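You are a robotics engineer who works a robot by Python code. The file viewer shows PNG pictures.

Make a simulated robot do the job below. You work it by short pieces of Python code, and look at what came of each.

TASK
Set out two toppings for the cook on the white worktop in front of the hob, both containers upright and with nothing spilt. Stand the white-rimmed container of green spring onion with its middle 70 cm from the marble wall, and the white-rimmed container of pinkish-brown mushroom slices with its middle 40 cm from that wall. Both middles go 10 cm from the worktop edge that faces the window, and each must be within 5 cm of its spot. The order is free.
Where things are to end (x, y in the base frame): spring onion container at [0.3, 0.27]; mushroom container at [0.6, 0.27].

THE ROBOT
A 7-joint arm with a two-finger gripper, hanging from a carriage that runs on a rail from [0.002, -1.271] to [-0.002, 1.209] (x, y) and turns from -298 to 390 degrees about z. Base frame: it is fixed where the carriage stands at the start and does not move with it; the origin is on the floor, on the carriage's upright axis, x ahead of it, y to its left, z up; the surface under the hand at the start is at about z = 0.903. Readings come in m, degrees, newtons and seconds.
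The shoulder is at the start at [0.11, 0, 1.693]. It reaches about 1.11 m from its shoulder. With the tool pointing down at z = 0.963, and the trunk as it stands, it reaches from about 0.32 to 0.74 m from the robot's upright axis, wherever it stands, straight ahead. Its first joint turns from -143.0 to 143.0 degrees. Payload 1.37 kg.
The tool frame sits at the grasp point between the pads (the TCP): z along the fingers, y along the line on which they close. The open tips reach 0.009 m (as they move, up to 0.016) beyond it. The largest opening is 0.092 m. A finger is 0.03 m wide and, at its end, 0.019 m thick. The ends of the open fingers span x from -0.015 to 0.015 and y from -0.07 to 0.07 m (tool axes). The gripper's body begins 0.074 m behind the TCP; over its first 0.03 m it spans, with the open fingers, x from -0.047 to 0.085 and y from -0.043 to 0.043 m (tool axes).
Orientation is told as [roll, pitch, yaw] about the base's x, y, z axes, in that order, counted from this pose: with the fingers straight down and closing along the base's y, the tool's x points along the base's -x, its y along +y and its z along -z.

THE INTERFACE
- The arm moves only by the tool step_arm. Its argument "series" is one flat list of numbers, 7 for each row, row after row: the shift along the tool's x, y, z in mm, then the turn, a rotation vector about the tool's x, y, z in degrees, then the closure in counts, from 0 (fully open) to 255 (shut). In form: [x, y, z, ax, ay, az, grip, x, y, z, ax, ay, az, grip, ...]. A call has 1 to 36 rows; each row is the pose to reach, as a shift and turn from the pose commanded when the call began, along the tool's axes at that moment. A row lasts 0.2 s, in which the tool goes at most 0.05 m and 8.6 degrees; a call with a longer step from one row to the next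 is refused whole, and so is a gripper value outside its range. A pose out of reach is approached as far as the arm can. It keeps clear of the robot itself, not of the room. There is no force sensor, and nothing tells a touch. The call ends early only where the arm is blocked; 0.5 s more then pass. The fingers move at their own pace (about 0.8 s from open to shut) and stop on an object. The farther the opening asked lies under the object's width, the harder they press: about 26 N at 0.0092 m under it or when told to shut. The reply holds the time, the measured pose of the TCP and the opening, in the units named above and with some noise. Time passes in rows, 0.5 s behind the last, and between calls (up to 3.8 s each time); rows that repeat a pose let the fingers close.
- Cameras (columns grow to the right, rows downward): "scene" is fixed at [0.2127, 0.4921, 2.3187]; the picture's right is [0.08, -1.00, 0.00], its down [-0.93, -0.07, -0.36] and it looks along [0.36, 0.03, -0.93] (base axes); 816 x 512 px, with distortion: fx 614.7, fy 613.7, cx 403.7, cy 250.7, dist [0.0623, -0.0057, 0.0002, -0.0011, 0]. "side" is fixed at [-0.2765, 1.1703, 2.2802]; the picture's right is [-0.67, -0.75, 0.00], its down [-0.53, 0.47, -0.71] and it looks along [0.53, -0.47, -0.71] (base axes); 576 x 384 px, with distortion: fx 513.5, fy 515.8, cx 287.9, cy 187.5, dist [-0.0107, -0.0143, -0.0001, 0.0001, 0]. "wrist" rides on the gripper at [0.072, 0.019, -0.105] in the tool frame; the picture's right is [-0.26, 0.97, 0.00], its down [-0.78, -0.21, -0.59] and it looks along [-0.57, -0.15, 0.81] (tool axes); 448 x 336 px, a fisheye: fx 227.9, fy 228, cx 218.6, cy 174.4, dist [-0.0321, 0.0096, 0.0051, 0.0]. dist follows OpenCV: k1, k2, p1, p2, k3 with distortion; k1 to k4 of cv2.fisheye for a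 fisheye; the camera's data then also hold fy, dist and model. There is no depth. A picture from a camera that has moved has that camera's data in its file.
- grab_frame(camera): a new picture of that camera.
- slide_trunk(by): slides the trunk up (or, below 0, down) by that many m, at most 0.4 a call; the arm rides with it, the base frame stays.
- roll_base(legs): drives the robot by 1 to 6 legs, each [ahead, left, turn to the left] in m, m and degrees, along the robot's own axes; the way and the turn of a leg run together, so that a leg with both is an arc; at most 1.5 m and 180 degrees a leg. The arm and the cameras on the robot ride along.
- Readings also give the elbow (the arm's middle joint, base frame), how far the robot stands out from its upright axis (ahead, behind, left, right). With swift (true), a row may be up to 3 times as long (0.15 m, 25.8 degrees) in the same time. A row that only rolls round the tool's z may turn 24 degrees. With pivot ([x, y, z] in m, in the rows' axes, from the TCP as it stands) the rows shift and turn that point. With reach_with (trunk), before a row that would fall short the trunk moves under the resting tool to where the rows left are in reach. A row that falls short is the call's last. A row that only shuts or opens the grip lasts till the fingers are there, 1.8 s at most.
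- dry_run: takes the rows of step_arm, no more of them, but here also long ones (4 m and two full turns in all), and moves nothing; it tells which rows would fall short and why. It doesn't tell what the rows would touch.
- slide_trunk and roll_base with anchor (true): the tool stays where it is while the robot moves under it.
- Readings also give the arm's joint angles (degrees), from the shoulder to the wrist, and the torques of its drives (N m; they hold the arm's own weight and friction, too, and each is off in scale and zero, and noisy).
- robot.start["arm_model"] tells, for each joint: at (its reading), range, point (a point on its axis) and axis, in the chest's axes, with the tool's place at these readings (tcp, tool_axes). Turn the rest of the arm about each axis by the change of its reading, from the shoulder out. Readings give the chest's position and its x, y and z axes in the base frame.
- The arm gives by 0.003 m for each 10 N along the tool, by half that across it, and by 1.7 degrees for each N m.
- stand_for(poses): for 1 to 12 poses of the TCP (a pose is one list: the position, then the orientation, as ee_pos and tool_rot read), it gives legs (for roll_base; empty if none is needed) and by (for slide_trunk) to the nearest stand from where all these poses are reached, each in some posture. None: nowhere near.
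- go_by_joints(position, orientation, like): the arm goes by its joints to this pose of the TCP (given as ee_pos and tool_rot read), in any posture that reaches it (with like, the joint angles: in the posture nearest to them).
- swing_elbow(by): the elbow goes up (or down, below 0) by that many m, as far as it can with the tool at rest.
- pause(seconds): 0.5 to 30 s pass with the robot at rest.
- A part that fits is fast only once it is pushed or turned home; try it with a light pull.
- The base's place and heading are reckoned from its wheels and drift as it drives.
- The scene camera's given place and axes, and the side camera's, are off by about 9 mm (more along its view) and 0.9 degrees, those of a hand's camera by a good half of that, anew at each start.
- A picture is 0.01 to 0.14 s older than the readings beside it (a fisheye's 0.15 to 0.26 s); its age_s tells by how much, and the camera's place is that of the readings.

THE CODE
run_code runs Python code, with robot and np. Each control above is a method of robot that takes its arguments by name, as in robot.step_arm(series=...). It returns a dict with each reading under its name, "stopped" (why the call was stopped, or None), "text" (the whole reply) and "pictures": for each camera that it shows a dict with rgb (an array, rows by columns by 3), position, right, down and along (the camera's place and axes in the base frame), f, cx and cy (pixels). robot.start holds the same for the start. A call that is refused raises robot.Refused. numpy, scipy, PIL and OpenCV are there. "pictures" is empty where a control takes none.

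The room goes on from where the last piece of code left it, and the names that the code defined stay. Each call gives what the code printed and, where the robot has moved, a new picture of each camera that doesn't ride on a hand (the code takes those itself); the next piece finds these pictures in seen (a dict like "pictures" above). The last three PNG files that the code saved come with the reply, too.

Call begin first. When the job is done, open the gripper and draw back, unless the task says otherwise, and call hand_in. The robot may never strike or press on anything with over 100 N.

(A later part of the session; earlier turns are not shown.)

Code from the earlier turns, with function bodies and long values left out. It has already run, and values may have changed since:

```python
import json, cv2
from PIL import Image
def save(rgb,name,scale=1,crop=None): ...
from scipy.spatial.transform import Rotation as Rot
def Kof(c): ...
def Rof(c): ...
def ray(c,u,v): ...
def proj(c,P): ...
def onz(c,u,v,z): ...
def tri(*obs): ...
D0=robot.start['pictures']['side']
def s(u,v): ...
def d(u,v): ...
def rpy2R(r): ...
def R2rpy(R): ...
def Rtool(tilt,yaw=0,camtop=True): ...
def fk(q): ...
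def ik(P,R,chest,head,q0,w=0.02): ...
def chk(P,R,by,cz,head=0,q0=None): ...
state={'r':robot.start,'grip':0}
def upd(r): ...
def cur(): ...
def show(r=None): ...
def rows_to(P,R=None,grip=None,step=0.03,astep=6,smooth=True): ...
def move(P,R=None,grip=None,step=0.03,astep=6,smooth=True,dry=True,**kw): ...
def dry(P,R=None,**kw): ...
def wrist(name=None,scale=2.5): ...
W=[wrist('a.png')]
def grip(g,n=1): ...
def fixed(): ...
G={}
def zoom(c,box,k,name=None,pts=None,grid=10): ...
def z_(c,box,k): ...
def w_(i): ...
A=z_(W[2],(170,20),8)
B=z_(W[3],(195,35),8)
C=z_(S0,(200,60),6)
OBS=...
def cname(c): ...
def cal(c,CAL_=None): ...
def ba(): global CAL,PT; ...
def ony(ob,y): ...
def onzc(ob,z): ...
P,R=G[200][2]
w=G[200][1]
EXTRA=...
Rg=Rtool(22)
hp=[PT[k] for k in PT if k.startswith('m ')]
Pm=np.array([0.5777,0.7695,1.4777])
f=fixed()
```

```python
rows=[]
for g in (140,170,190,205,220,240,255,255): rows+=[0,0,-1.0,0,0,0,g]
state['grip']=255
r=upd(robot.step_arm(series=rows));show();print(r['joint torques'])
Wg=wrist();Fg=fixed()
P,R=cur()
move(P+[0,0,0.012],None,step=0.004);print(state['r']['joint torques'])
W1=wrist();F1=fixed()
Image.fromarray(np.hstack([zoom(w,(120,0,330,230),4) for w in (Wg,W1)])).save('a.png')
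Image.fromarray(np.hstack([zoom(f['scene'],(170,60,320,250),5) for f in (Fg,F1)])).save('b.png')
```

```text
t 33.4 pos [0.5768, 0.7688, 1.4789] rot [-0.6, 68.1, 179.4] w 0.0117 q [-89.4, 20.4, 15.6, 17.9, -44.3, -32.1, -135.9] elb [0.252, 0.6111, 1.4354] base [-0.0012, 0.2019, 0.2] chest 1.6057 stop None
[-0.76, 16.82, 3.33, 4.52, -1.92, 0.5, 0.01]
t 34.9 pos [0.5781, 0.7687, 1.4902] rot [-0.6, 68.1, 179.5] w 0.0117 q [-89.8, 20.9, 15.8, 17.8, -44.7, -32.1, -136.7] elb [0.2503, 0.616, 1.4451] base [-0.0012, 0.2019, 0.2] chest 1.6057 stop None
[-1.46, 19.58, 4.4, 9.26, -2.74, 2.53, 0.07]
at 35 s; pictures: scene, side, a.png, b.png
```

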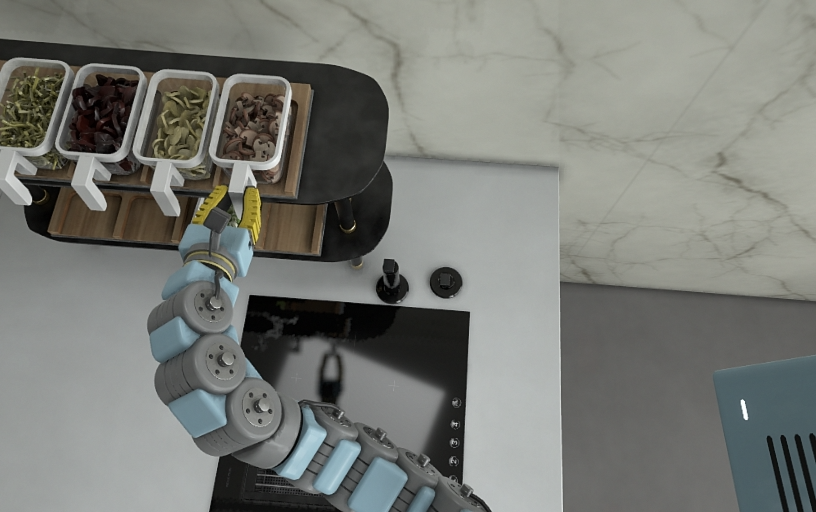

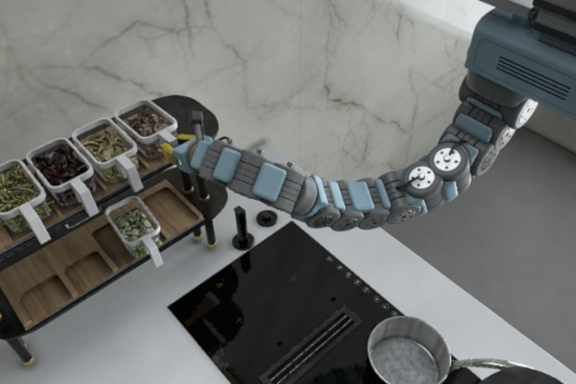

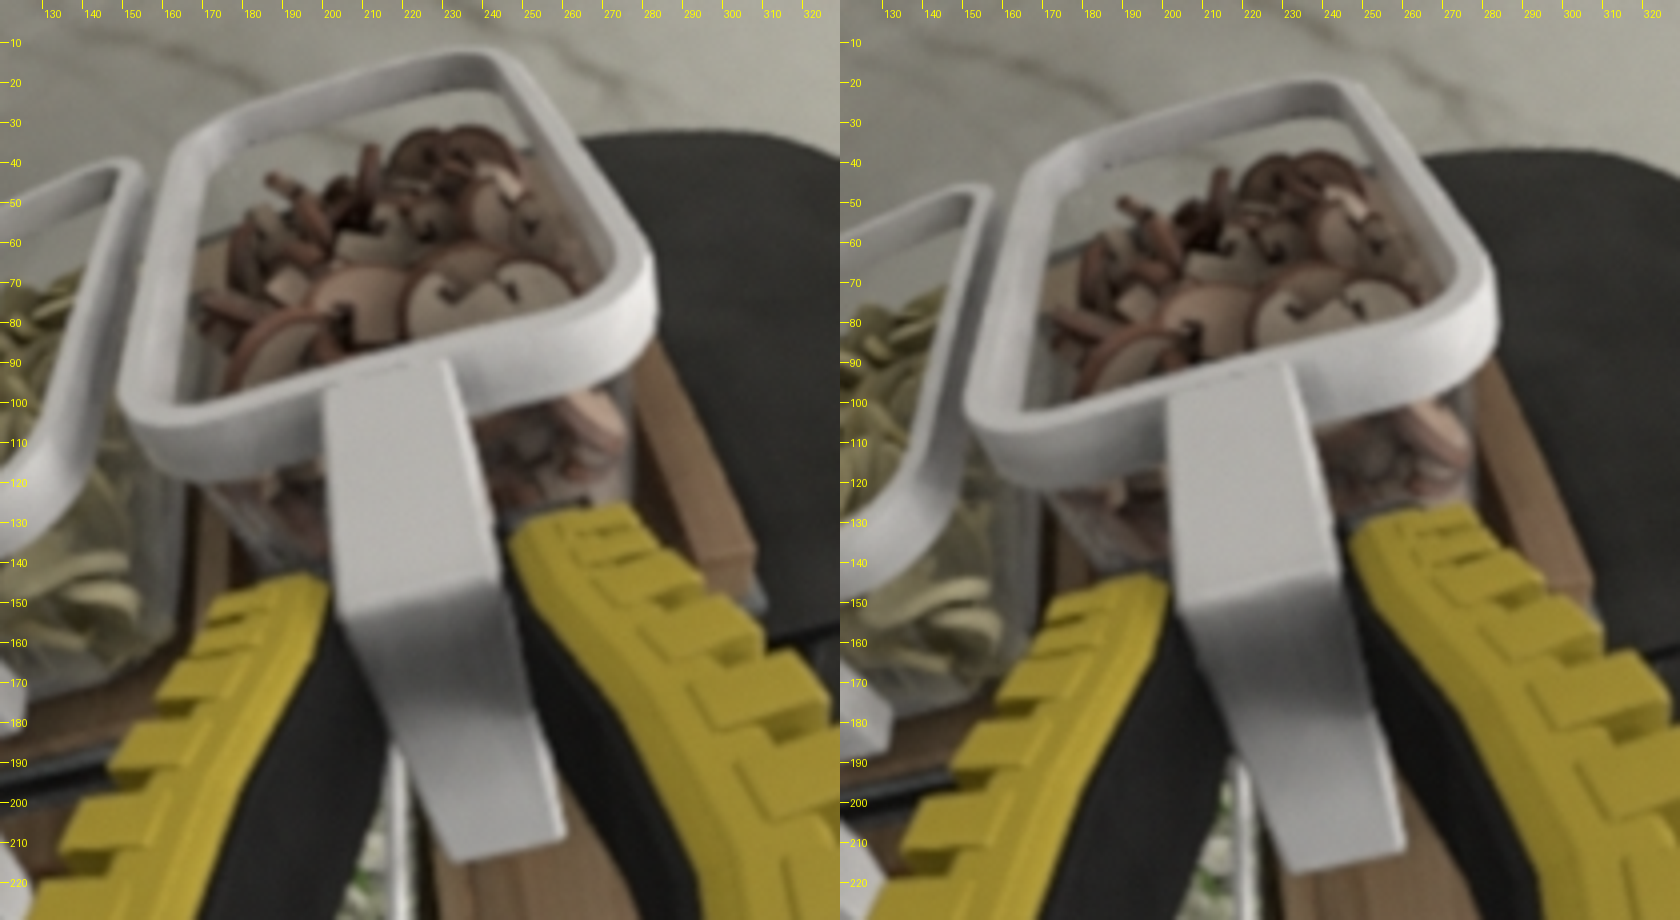

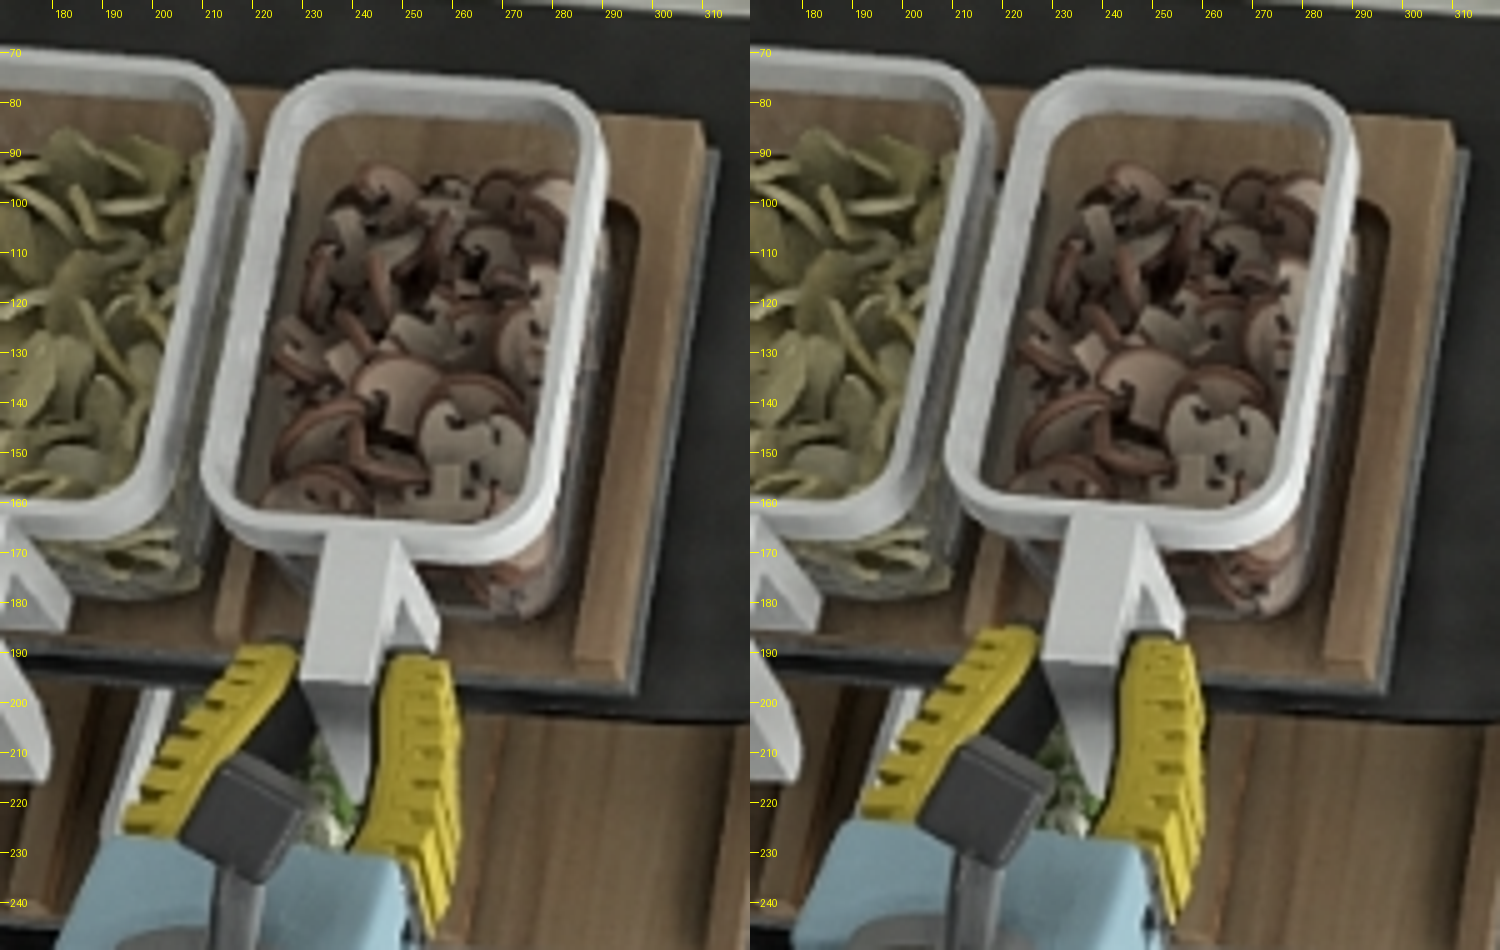

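```python
P,R=cur()
move(P+[0,0,0.012],None,step=0.004);print(state['r']['joint torques'])
W2=wrist();F2=fixed()
Image.fromarray(np.hstack([zoom(w,(120,0,330,230),4) for w in (W1,W2)])).save('a.png')
Image.fromarray(np.hstack([zoom(f['side'],(100,80,220,190),7) for f in (Fg,F2)])).save('b.png')
```

```text
t 36.3 pos [0.5756, 0.7691, 1.5033] rot [-0.9, 68.1, 179.2] w 0.0117 q [-90.2, 21.4, 16.0, 17.7, -45.0, -32.1, -137.6] elb [0.2486, 0.6191, 1.4512] base [-0.0012, 0.2019, 0.2] chest 1.6057 stop None
[-0.66, 19.32, 4.39, 8.36, -2.54, 2.47, 0.01]
at 36 s; pictures: scene, side, a.png, b.png
```

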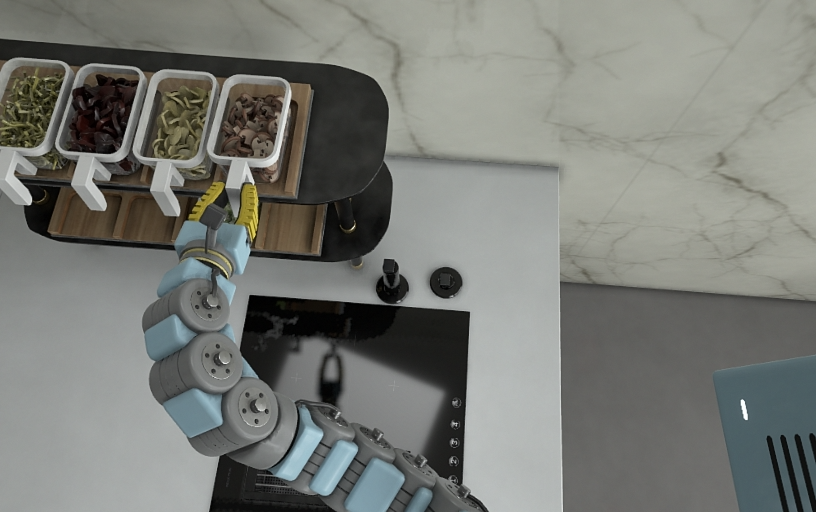

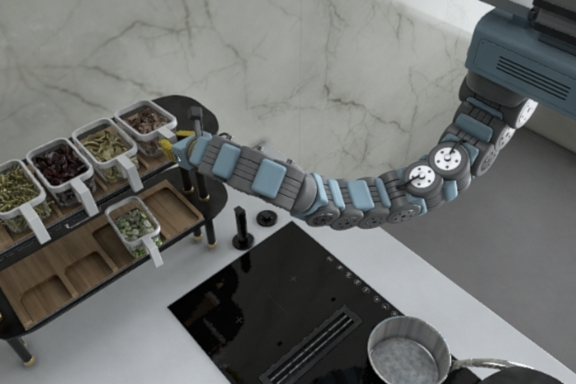

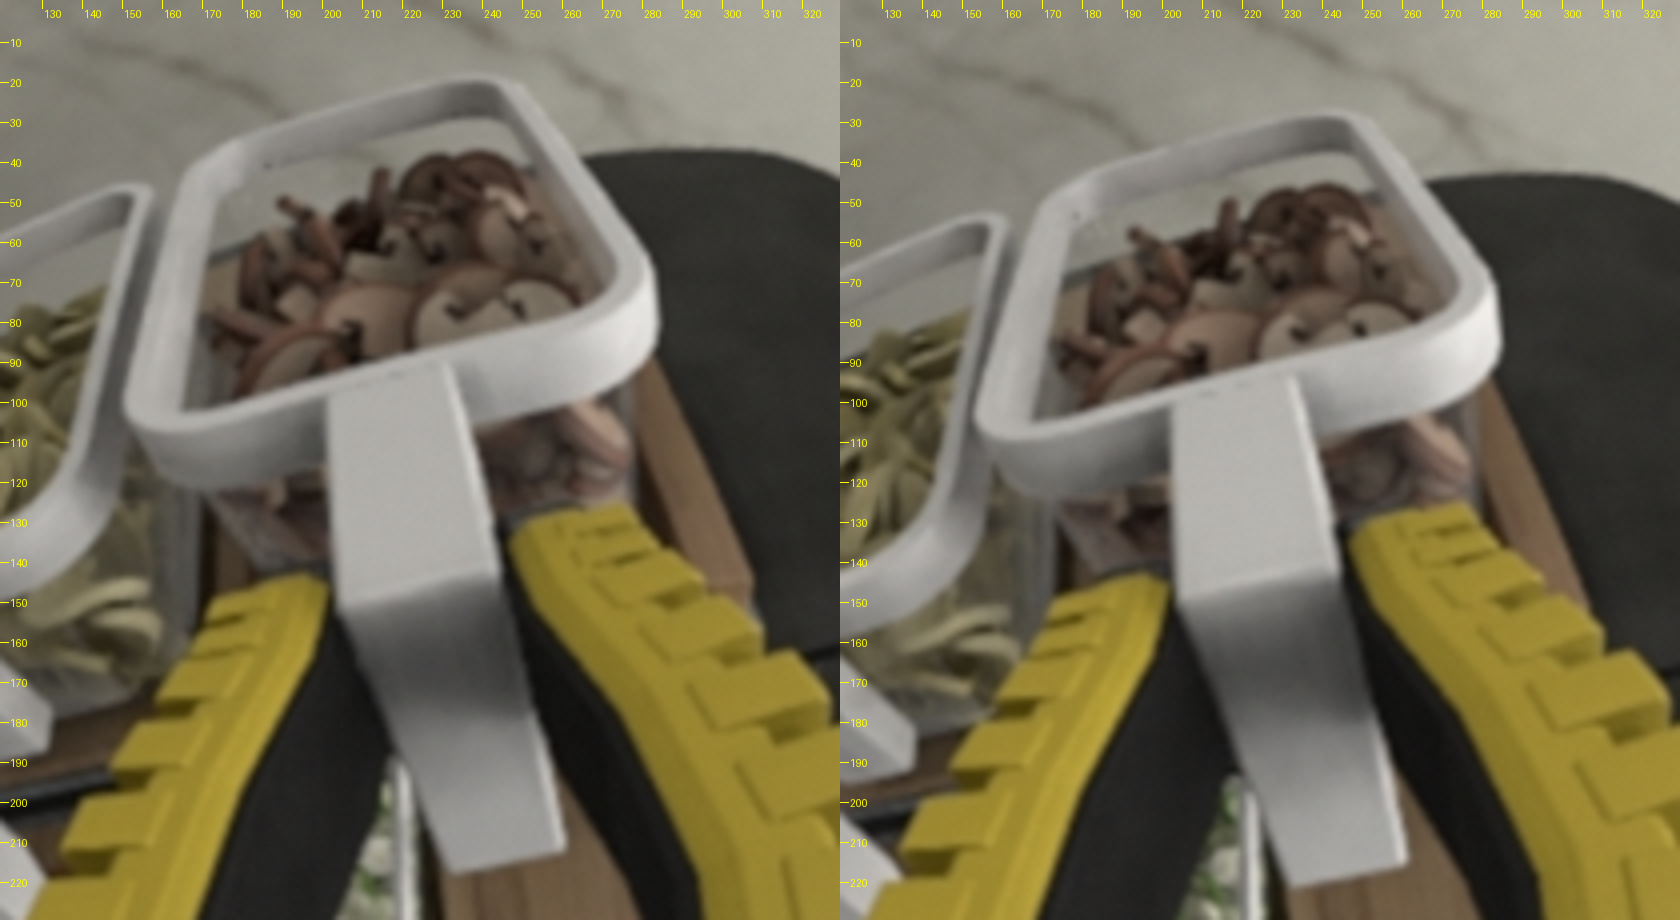

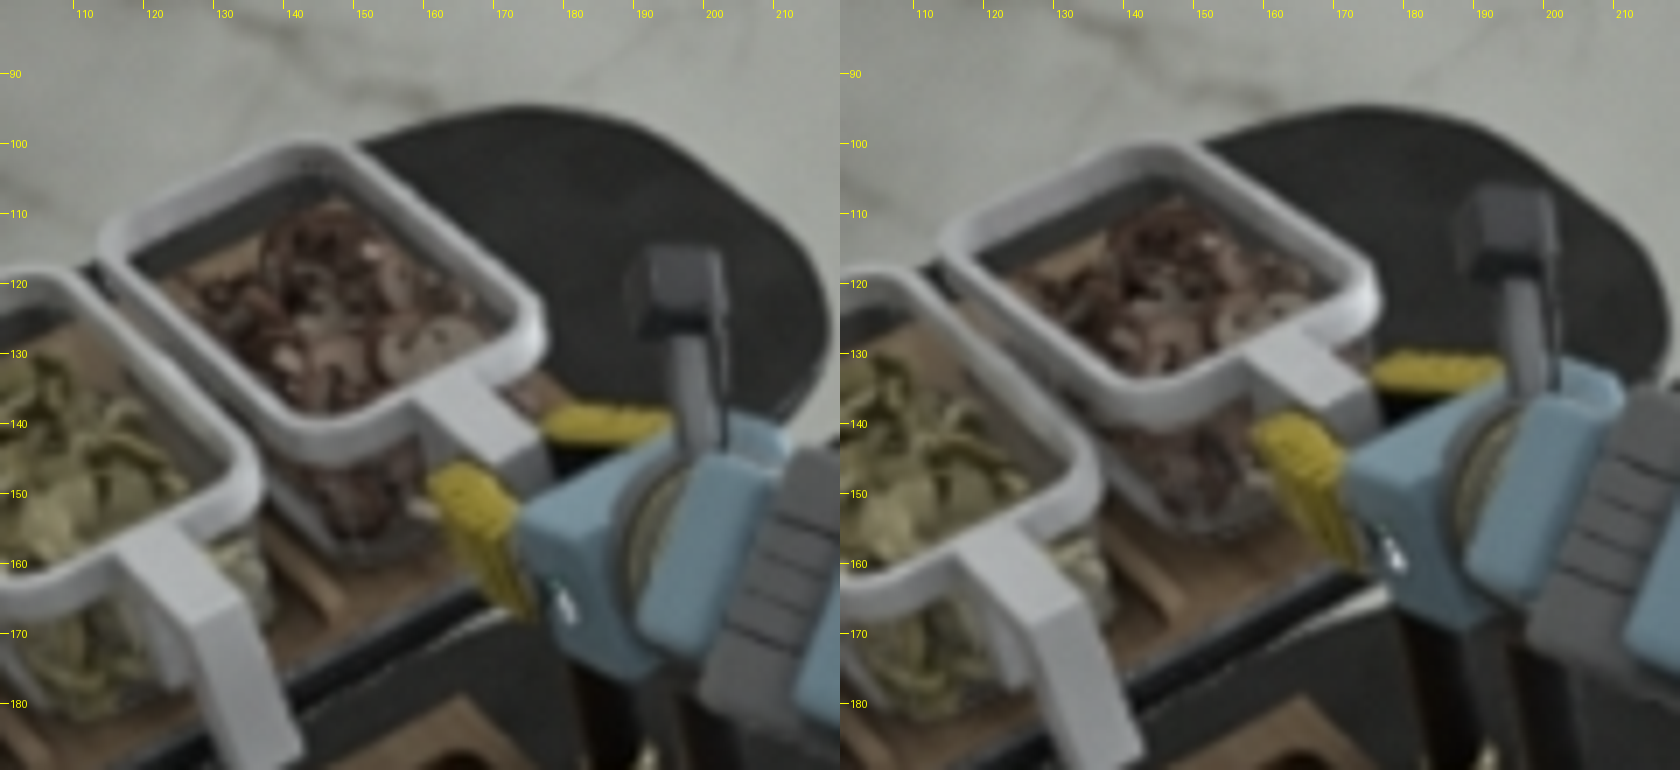

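```python
def torq(n=4):
    T=[upd(robot.pause(seconds=0.5))['joint torques'] for _ in range(n)];return np.mean(T,0),np.std(T,0)
T1=torq();print('loaded',T1);q1=np.array(state['r']['joint angles'])
W2b=wrist()
move((0.577,0.769,1.4785),Rg,step=0.005)
W3=wrist()
rows=[]
for g in (230,210,190,160,120,100,100): rows+=[0,0,0,0,0,0,g]
state['grip']=100;upd(robot.step_arm(series=rows));show()
W4=wrist()
move((0.577,0.769,1.490),Rg,step=0.005);move((0.5756,0.769,1.503),Rg,step=0.005)
T0=torq();print('free',T0,T1[0]-T0[0])
def jac(q):
    p,R,_=fk(q);J=[]
    for i in range(7):
        dq=np.array(q,float);dq[i]+=0.01;p2,R2,_=fk(dq)
        J.append(np.r_[p2-p,Rot.from_matrix(R2@R.T).as_rotvec()]/np.radians(0.01))
    return np.array(J)
J=jac(q1);print(J[:,[2,4]].T)
print('Fz,My',np.linalg.lstsq(J[:,[2,4]],T1[0]-T0[0],rcond=None)[:2])
Image.fromarray(np.hstack([zoom(w,(120,0,330,230),3) for w in (W2b,W3,W4)])).save('a.png')
```

```text
loaded (array([-0.8975, 19.715 ,  4.32  ,  8.7675, -2.5175,  2.3   ,  0.065 ]), array([0.1112, 0.5009, 0.1412, 0.1934, 0.0482, 0.0797, 0.0364]))
t 40.4 pos [0.5776, 0.7684, 1.4804] rot [-0.3, 68.5, 179.8] w 0.0117 q [-89.5, 20.4, 15.6, 17.9, -44.8, -31.9, -135.7] elb [0.2511, 0.6087, 1.4326] base [-0.0012, 0.2019, 0.2] chest 1.6058 stop None
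t 42.6 pos [0.5783, 0.7689, 1.4774] rot [0.1, 67.8, -179.9] w 0.0565 q [-89.3, 20.5, 15.5, 17.8, -44.4, -32.1, -136.0] elb [0.2504, 0.6112, 1.4397] base [-0.0012, 0.2019, 0.2] chest 1.6057 stop None
t 43.9 pos [0.577, 0.7707, 1.4895] rot [-0.1, 68.2, 180.0] w 0.0565 q [-89.7, 20.9, 15.7, 17.7, -44.9, -32.0, -136.7] elb [0.2476, 0.6155, 1.4442] base [-0.0012, 0.2019, 0.2] chest 1.6057 stop None
t 45.3 pos [0.5725, 0.7677, 1.5032] rot [-0.2, 68.1, 179.9] w 0.0565 q [-90.2, 21.3, 15.9, 17.9, -45.1, -32.3, -138.3] elb [0.2477, 0.6139, 1.4536] base [-0.0012, 0.2019, 0.2] chest 1.6057 stop None
free (array([-1.0675, 16.9825,  3.505 ,  5.4375, -2.02  ,  0.915 ,  0.055 ]), array([0.1134, 0.1361, 0.0829, 0.2322, 0.0255, 0.015 , 0.0287])) [ 0.17    2.7325  0.815   3.33   -0.4975  1.385   0.01  ]
[[ 0.      1.5037  0.4083  1.14   -0.1897  0.4403 -0.0001]
 [-0.      0.0107 -0.8796 -1.8919  0.6665 -2.2262 -0.0019]]
Fz,My (array([ 1.9421, -0.3485]), array([0.4235]))
at 47 s; pictures: scene, side, a.png
```

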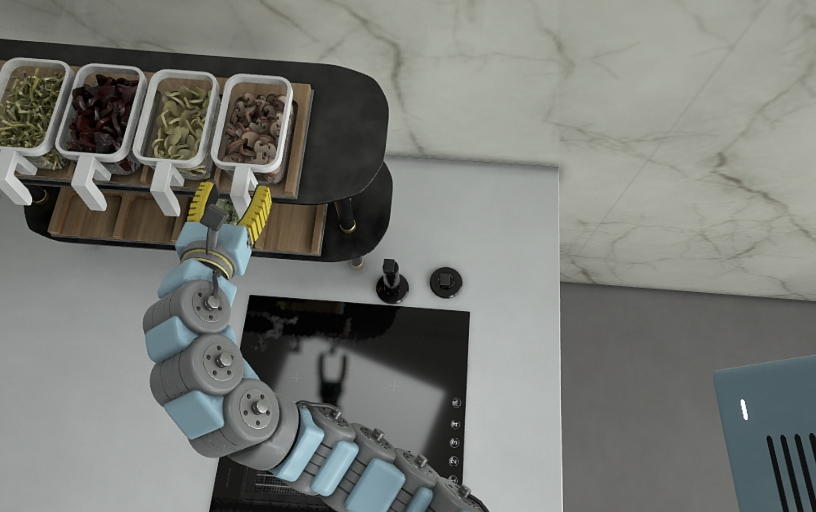

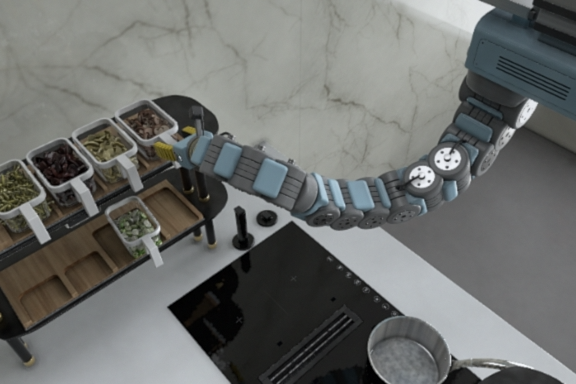

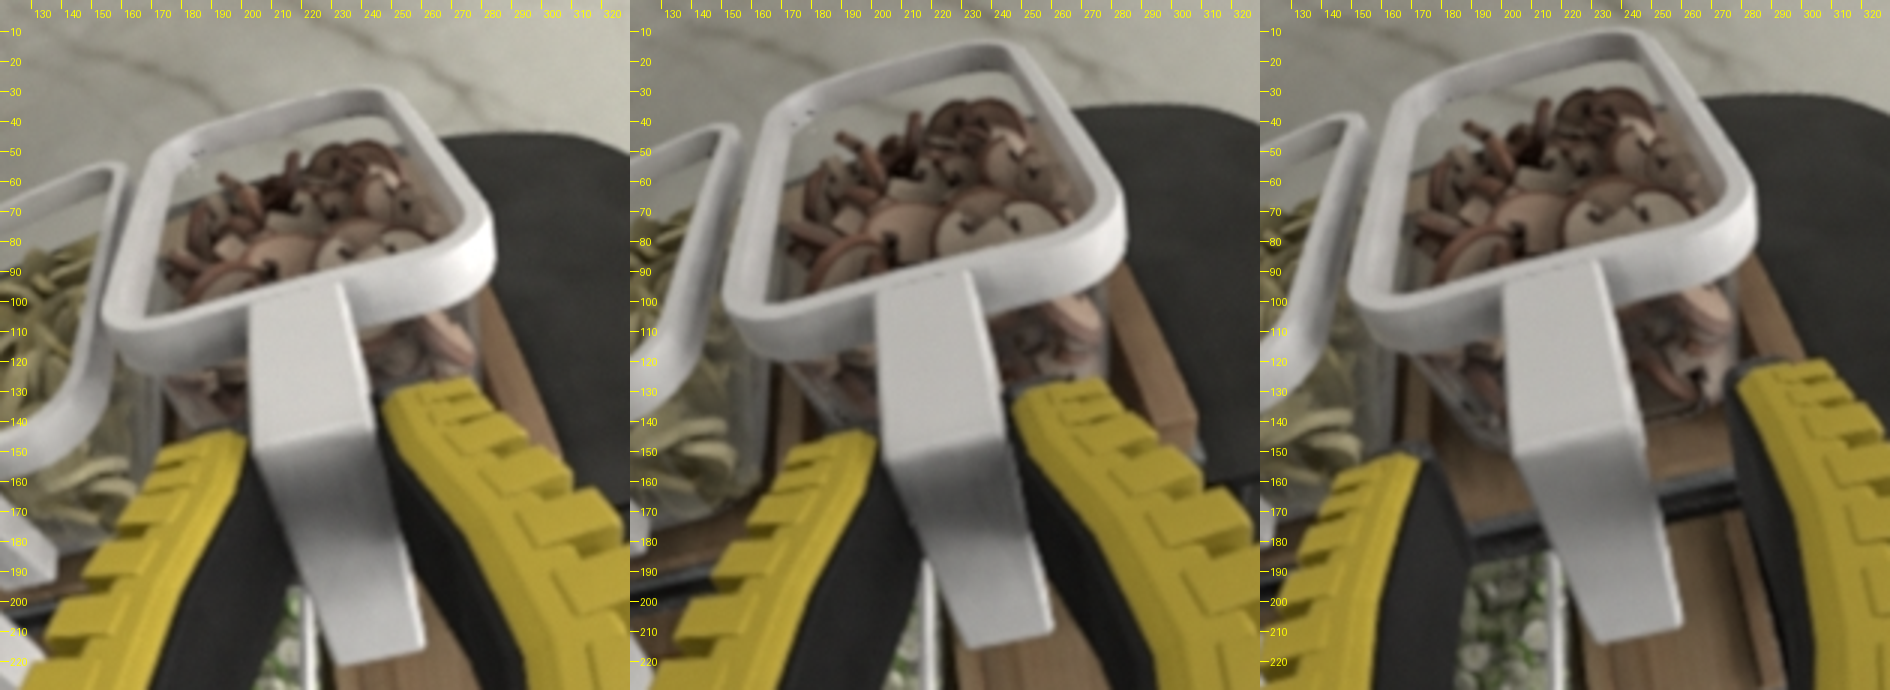

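```python
Rh=Rtool(0)
move((0.55,0.769,1.48),Rg,step=0.015)
dry((0.55,0.769,1.466),Rh)
move((0.55,0.769,1.466),Rh,step=0.015,astep=4)
move((0.595,0.7692,1.466),Rh,step=0.012)
W.append(wrist())
zoom(cal(W[-1]),(120,60,330,260),5,'a.png',pts=hp)
f=fixed();zoom(f['scene'],(170,130,320,280),6,'b.png')
```

```text
t 48.6 pos [0.5517, 0.7697, 1.4801] rot [-0.1, 67.7, 179.9] w 0.0565 q [-91.1, 20.1, 15.3, 18.7, -46.0, -33.2, -136.6] elb [0.2327, 0.6096, 1.4324] base [-0.0012, 0.2019, 0.2] chest 1.6058 stop None
every row is in reach
t 51.0 pos [0.5504, 0.7683, 1.4667] rot [37.9, 90.0, -142.2] w 0.0565 q [-96.3, 15.9, 18.1, 17.6, -58.8, -28.0, -121.3] elb [0.2276, 0.585, 1.3543] base [-0.0012, 0.2019, 0.2] chest 1.6058 stop None
t 52.7 pos [0.5948, 0.7679, 1.466] rot [44.5, 89.9, -135.7] w 0.0565 q [-93.7, 17.1, 18.6, 15.8, -57.8, -25.9, -118.8] elb [0.2503, 0.5835, 1.3638] base [-0.0012, 0.2019, 0.2] chest 1.6057 stop None
at 53 s; pictures: scene, side, a.png, b.png
```

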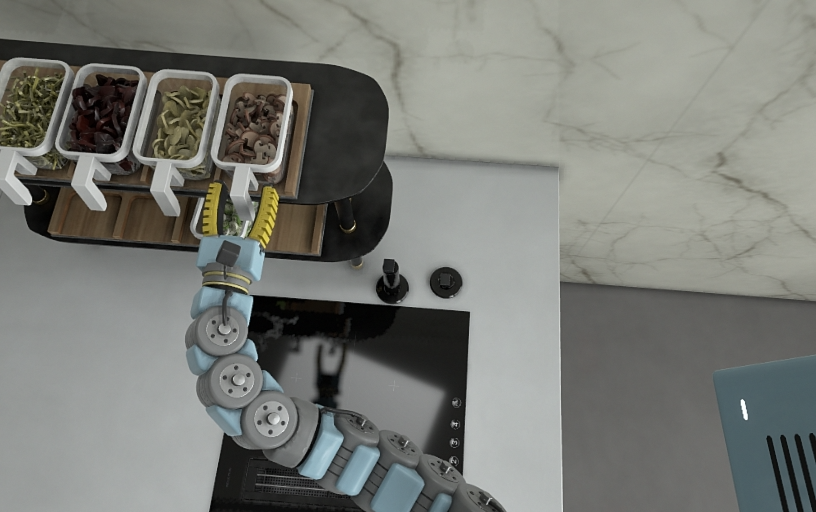

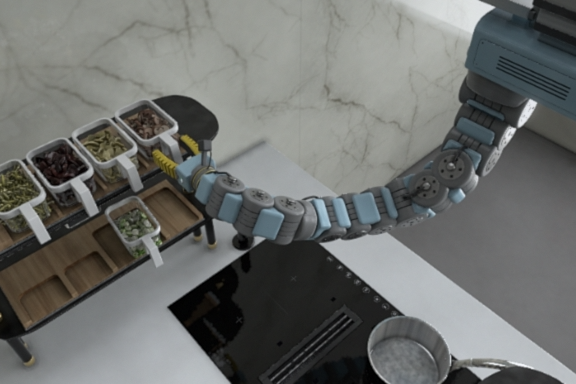

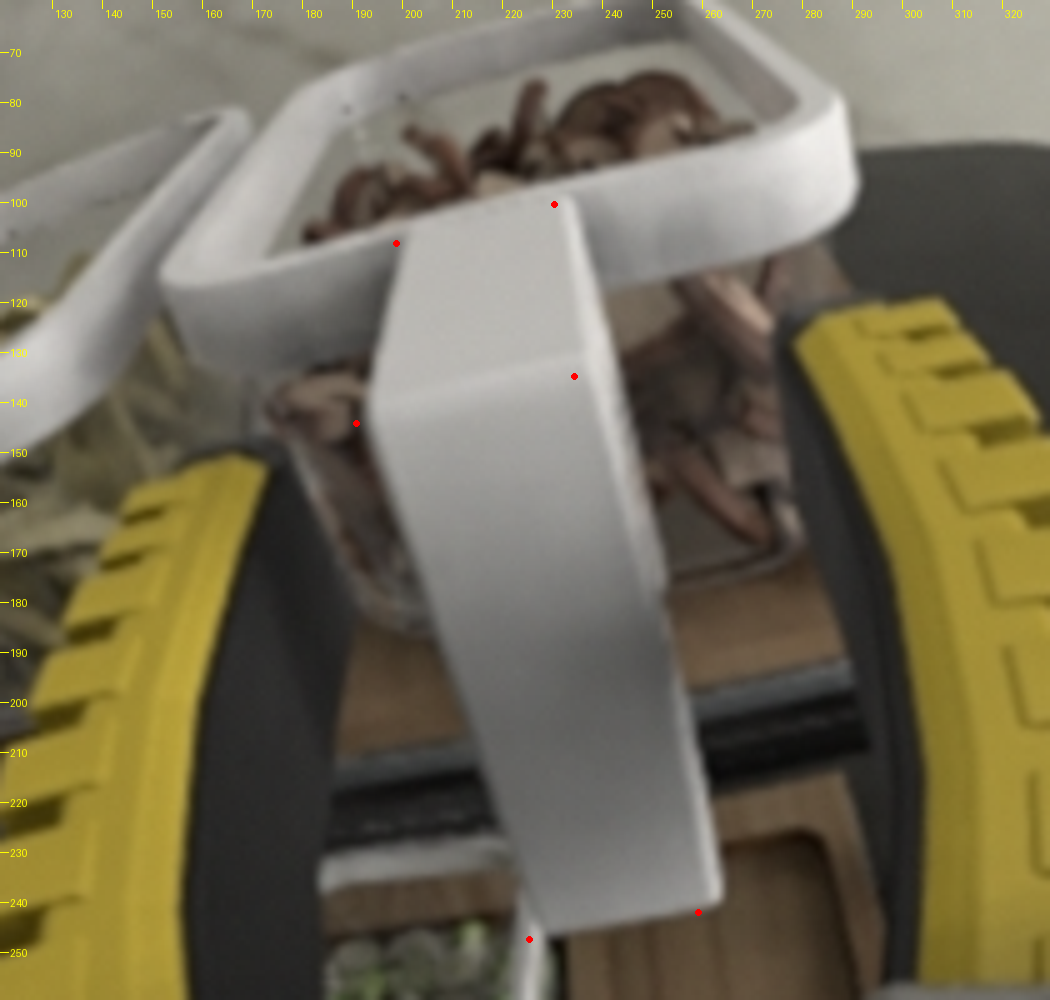

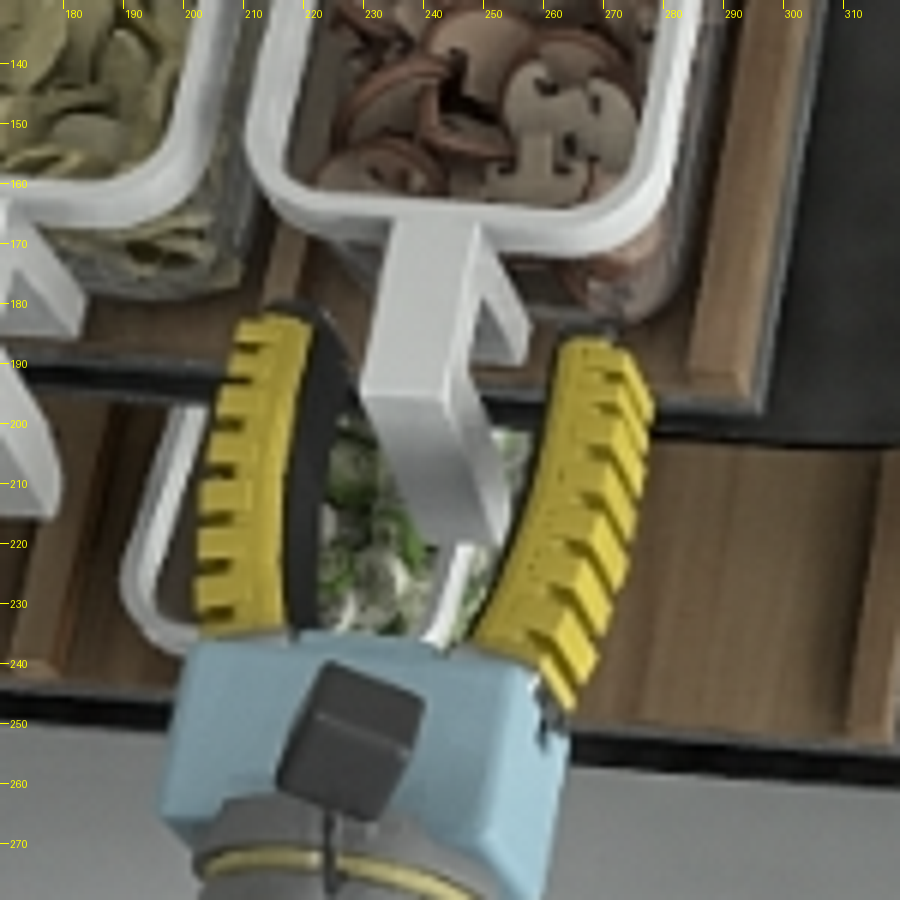

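```python
grip(175)
move((0.6145,0.768,1.4665),Rh,step=0.006)
Wa=wrist();Fa=fixed()
rows=[]
for g in (190,205,220,240,255,255): rows+=[0,0,0,0,0,0,g]
state['grip']=255;upd(robot.step_arm(series=rows));show()
Wb=wrist();Fb=fixed()
def rel(d,rv=(0,0,0),n=5,hold=0):
    P,R=cur();dp=R.T@np.array(d,float)*1000;r_=R.T@np.array(rv,float);rows=[]
    for i in range(1,n+1):
        t=i/n;t=3*t*t-2*t**3;rows+=list(dp*t)+list(r_*t)+[state['grip']]
    rows+=rows[-7:]*hold
    r=upd(robot.step_arm(series=[float(x) for x in rows]));show();return r
rel((0,0,0.012))
Wc=wrist();Fc=fixed()
Image.fromarray(np.hstack([zoom(w,(140,30,320,280),3) for w in (Wa,Wb,Wc)])).save('a.png')
Image.fromarray(np.hstack([zoom(f['scene'],(190,60,310,240),5) for f in (Fa,Fb,Fc)])).save('b.png')
```

```text
t 53.2 pos [0.5949, 0.7678, 1.4659] rot [46.7, 89.8, -133.4] w 0.0303 q [-93.7, 17.1, 18.6, 15.8, -57.8, -25.9, -118.8] elb [0.2499, 0.5858, 1.3658] base [-0.0012, 0.2019, 0.2] chest 1.6057 stop None
t 54.6 pos [0.6148, 0.7692, 1.4673] rot [52.4, 89.9, -127.7] w 0.0303 q [-92.8, 17.8, 18.9, 14.8, -57.9, -24.8, -117.8] elb [0.2611, 0.5887, 1.3709] base [-0.0012, 0.2019, 0.2] chest 1.6057 stop None
t 56.7 pos [0.6152, 0.7695, 1.4673] rot [115.1, 90.0, -64.9] w 0.0116 q [-92.8, 17.8, 18.9, 14.8, -57.9, -24.8, -117.8] elb [0.2611, 0.5887, 1.3709] base [-0.0012, 0.2019, 0.2] chest 1.6057 stop None
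t 58.2 pos [0.6143, 0.7669, 1.4781] rot [177.3, 89.7, -2.6] w 0.0116 q [-92.8, 18.0, 19.1, 14.9, -57.6, -24.8, -118.8] elb [0.2619, 0.59, 1.3778] base [-0.0012, 0.2019, 0.2] chest 1.6057 stop None
at 58 s; pictures: scene, side, a.png, b.png
```

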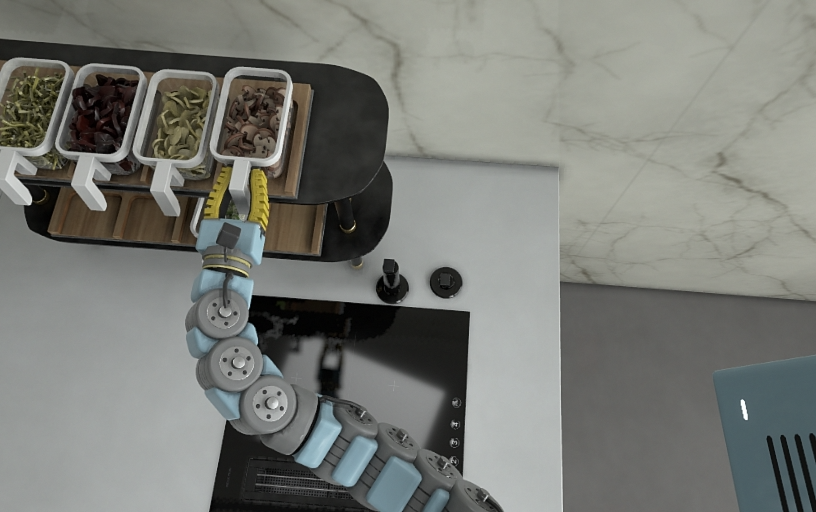

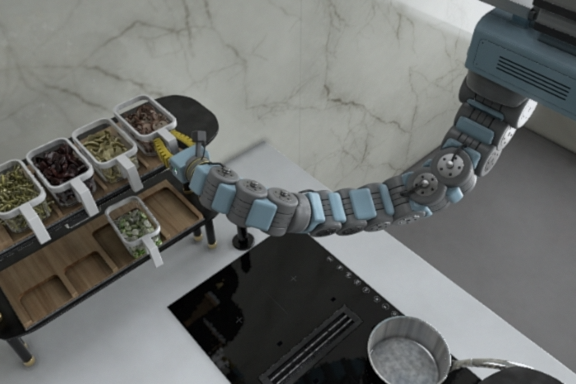

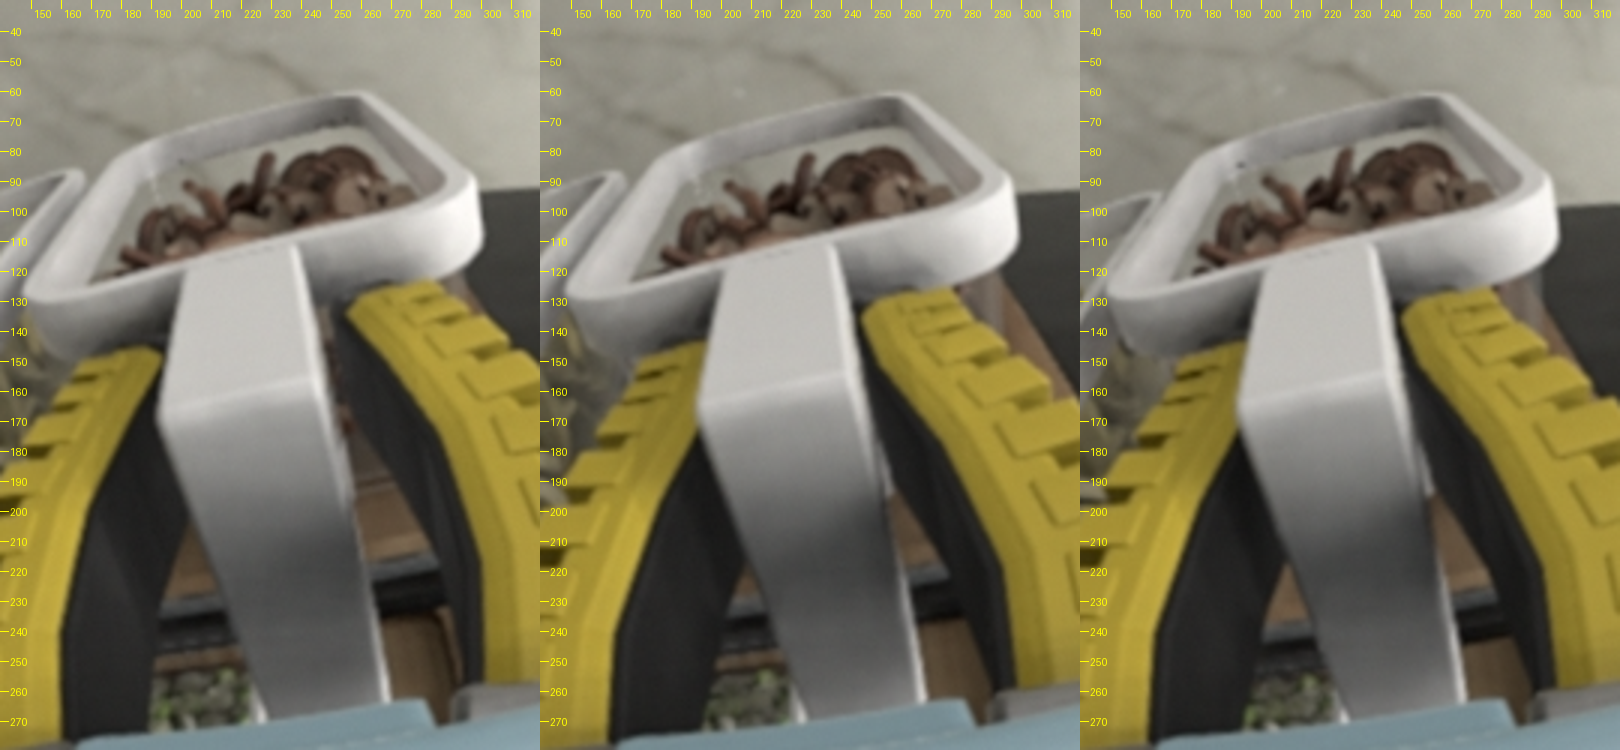

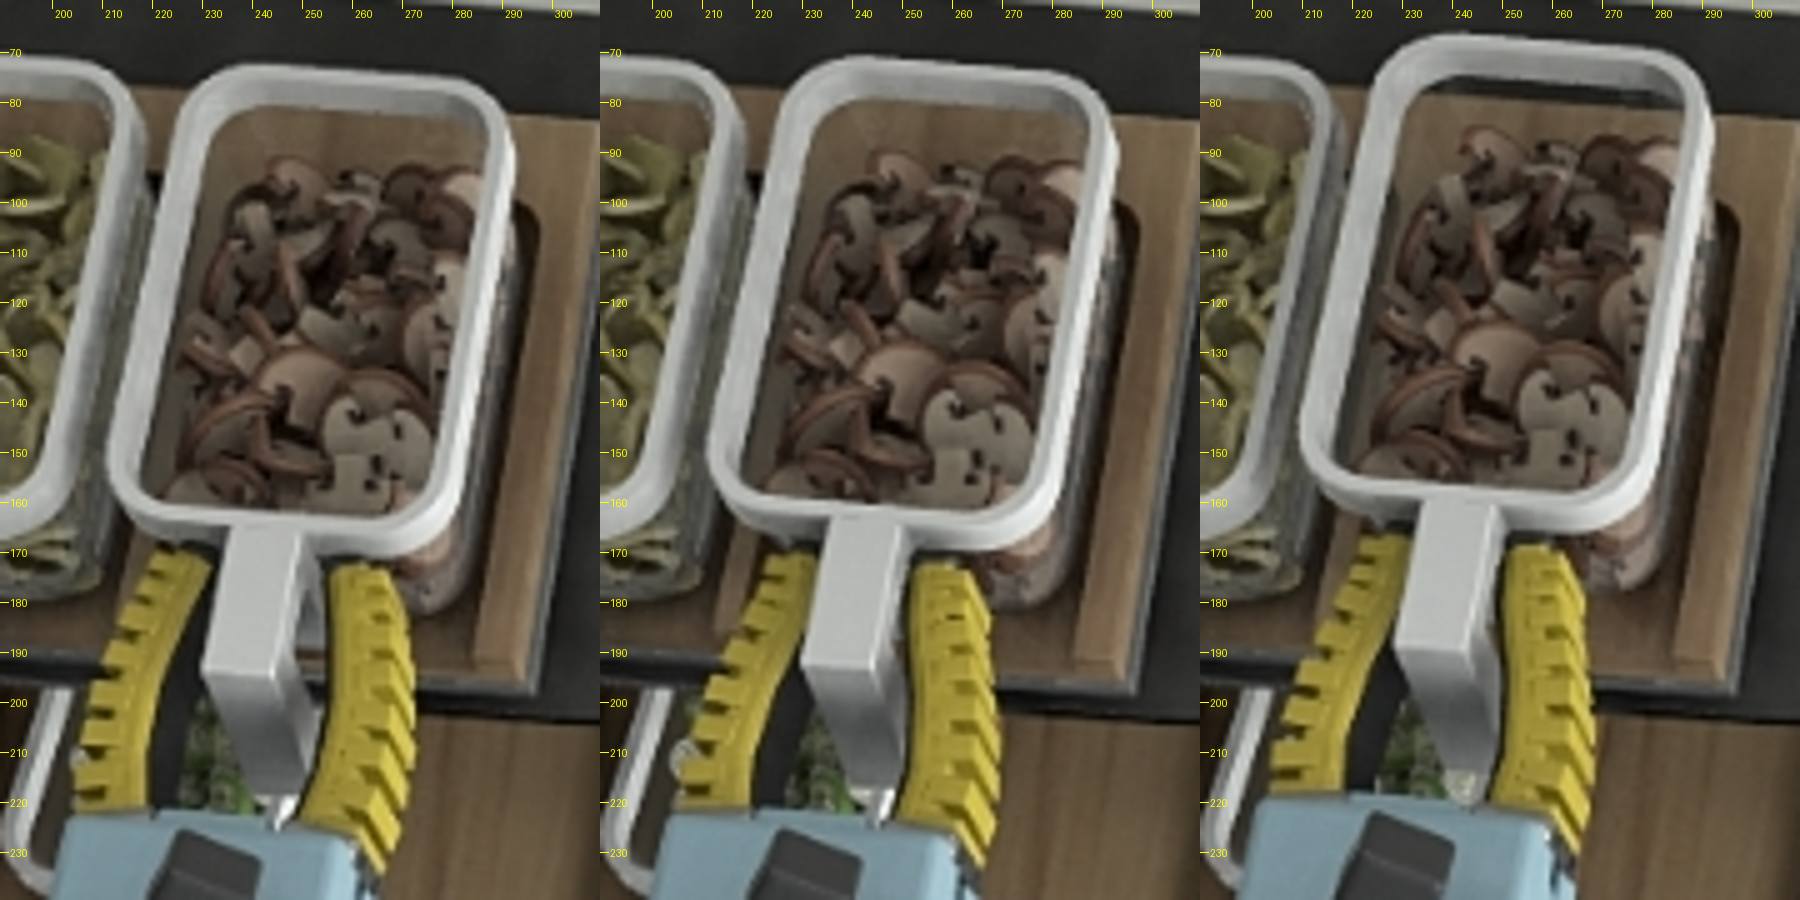

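```python
def shift(a,b,box):
    ga=cv2.cvtColor(a['rgb'],cv2.COLOR_RGB2GRAY).astype(np.float32);gb=cv2.cvtColor(b['rgb'],cv2.COLOR_RGB2GRAY).astype(np.float32)
    k=4;m=14
    t=cv2.resize(ga[box[1]:box[3],box[0]:box[2]],None,fx=k,fy=k,interpolation=cv2.INTER_CUBIC)
    s_=cv2.resize(gb[box[1]-m:box[3]+m,box[0]-m:box[2]+m],None,fx=k,fy=k,interpolation=cv2.INTER_CUBIC)
    r=cv2.matchTemplate(s_,t,cv2.TM_CCOEFF_NORMED);_,v,_,l=cv2.minMaxLoc(r)
    return (l[0]/k-m,l[1]/k-m,round(v,2))
BOX=[(235,62,275,92),(196,140,245,175)]
def slip(w,ref=None): print('slip px',[shift(ref or Wb,w,b) for b in BOX])
slip(Wc)
T1=torq(4);print(T1[0]);q1=state['r']['joint angles']
upd(robot.pause(seconds=8));slip(wrist())
P,R=cur();up=R.T@np.array([0,0,1.])
rows=[]
for h in (15,0,15,0,15,0): rows+=list(up*h)+[0,0,0,255]
upd(robot.step_arm(series=[float(x) for x in rows]));show()
Wd=wrist('a.png');slip(Wd)
```

```text
slip px [(-0.75, -1.0, 0.97), (0.0, 0.0, 1.0)]
[-1.1125 19.6525  7.065  10.6075 -3.3225  1.84    0.05  ]
slip px [(0.0, 0.5, 0.99), (0.0, -0.25, 1.0)]
t 69.9 pos [0.615, 0.7666, 1.4776] rot [-178.9, 89.6, 1.1] w 0.0116 q [-92.5, 17.9, 19.0, 15.1, -57.4, -24.8, -119.0] elb [0.262, 0.5869, 1.3781] base [-0.0012, 0.2019, 0.2] chest 1.6057 stop None
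slip px [(0.5, 0.75, 0.99), (0.0, -0.5, 1.0)]
at 70 s; pictures: scene, side, a.png
```

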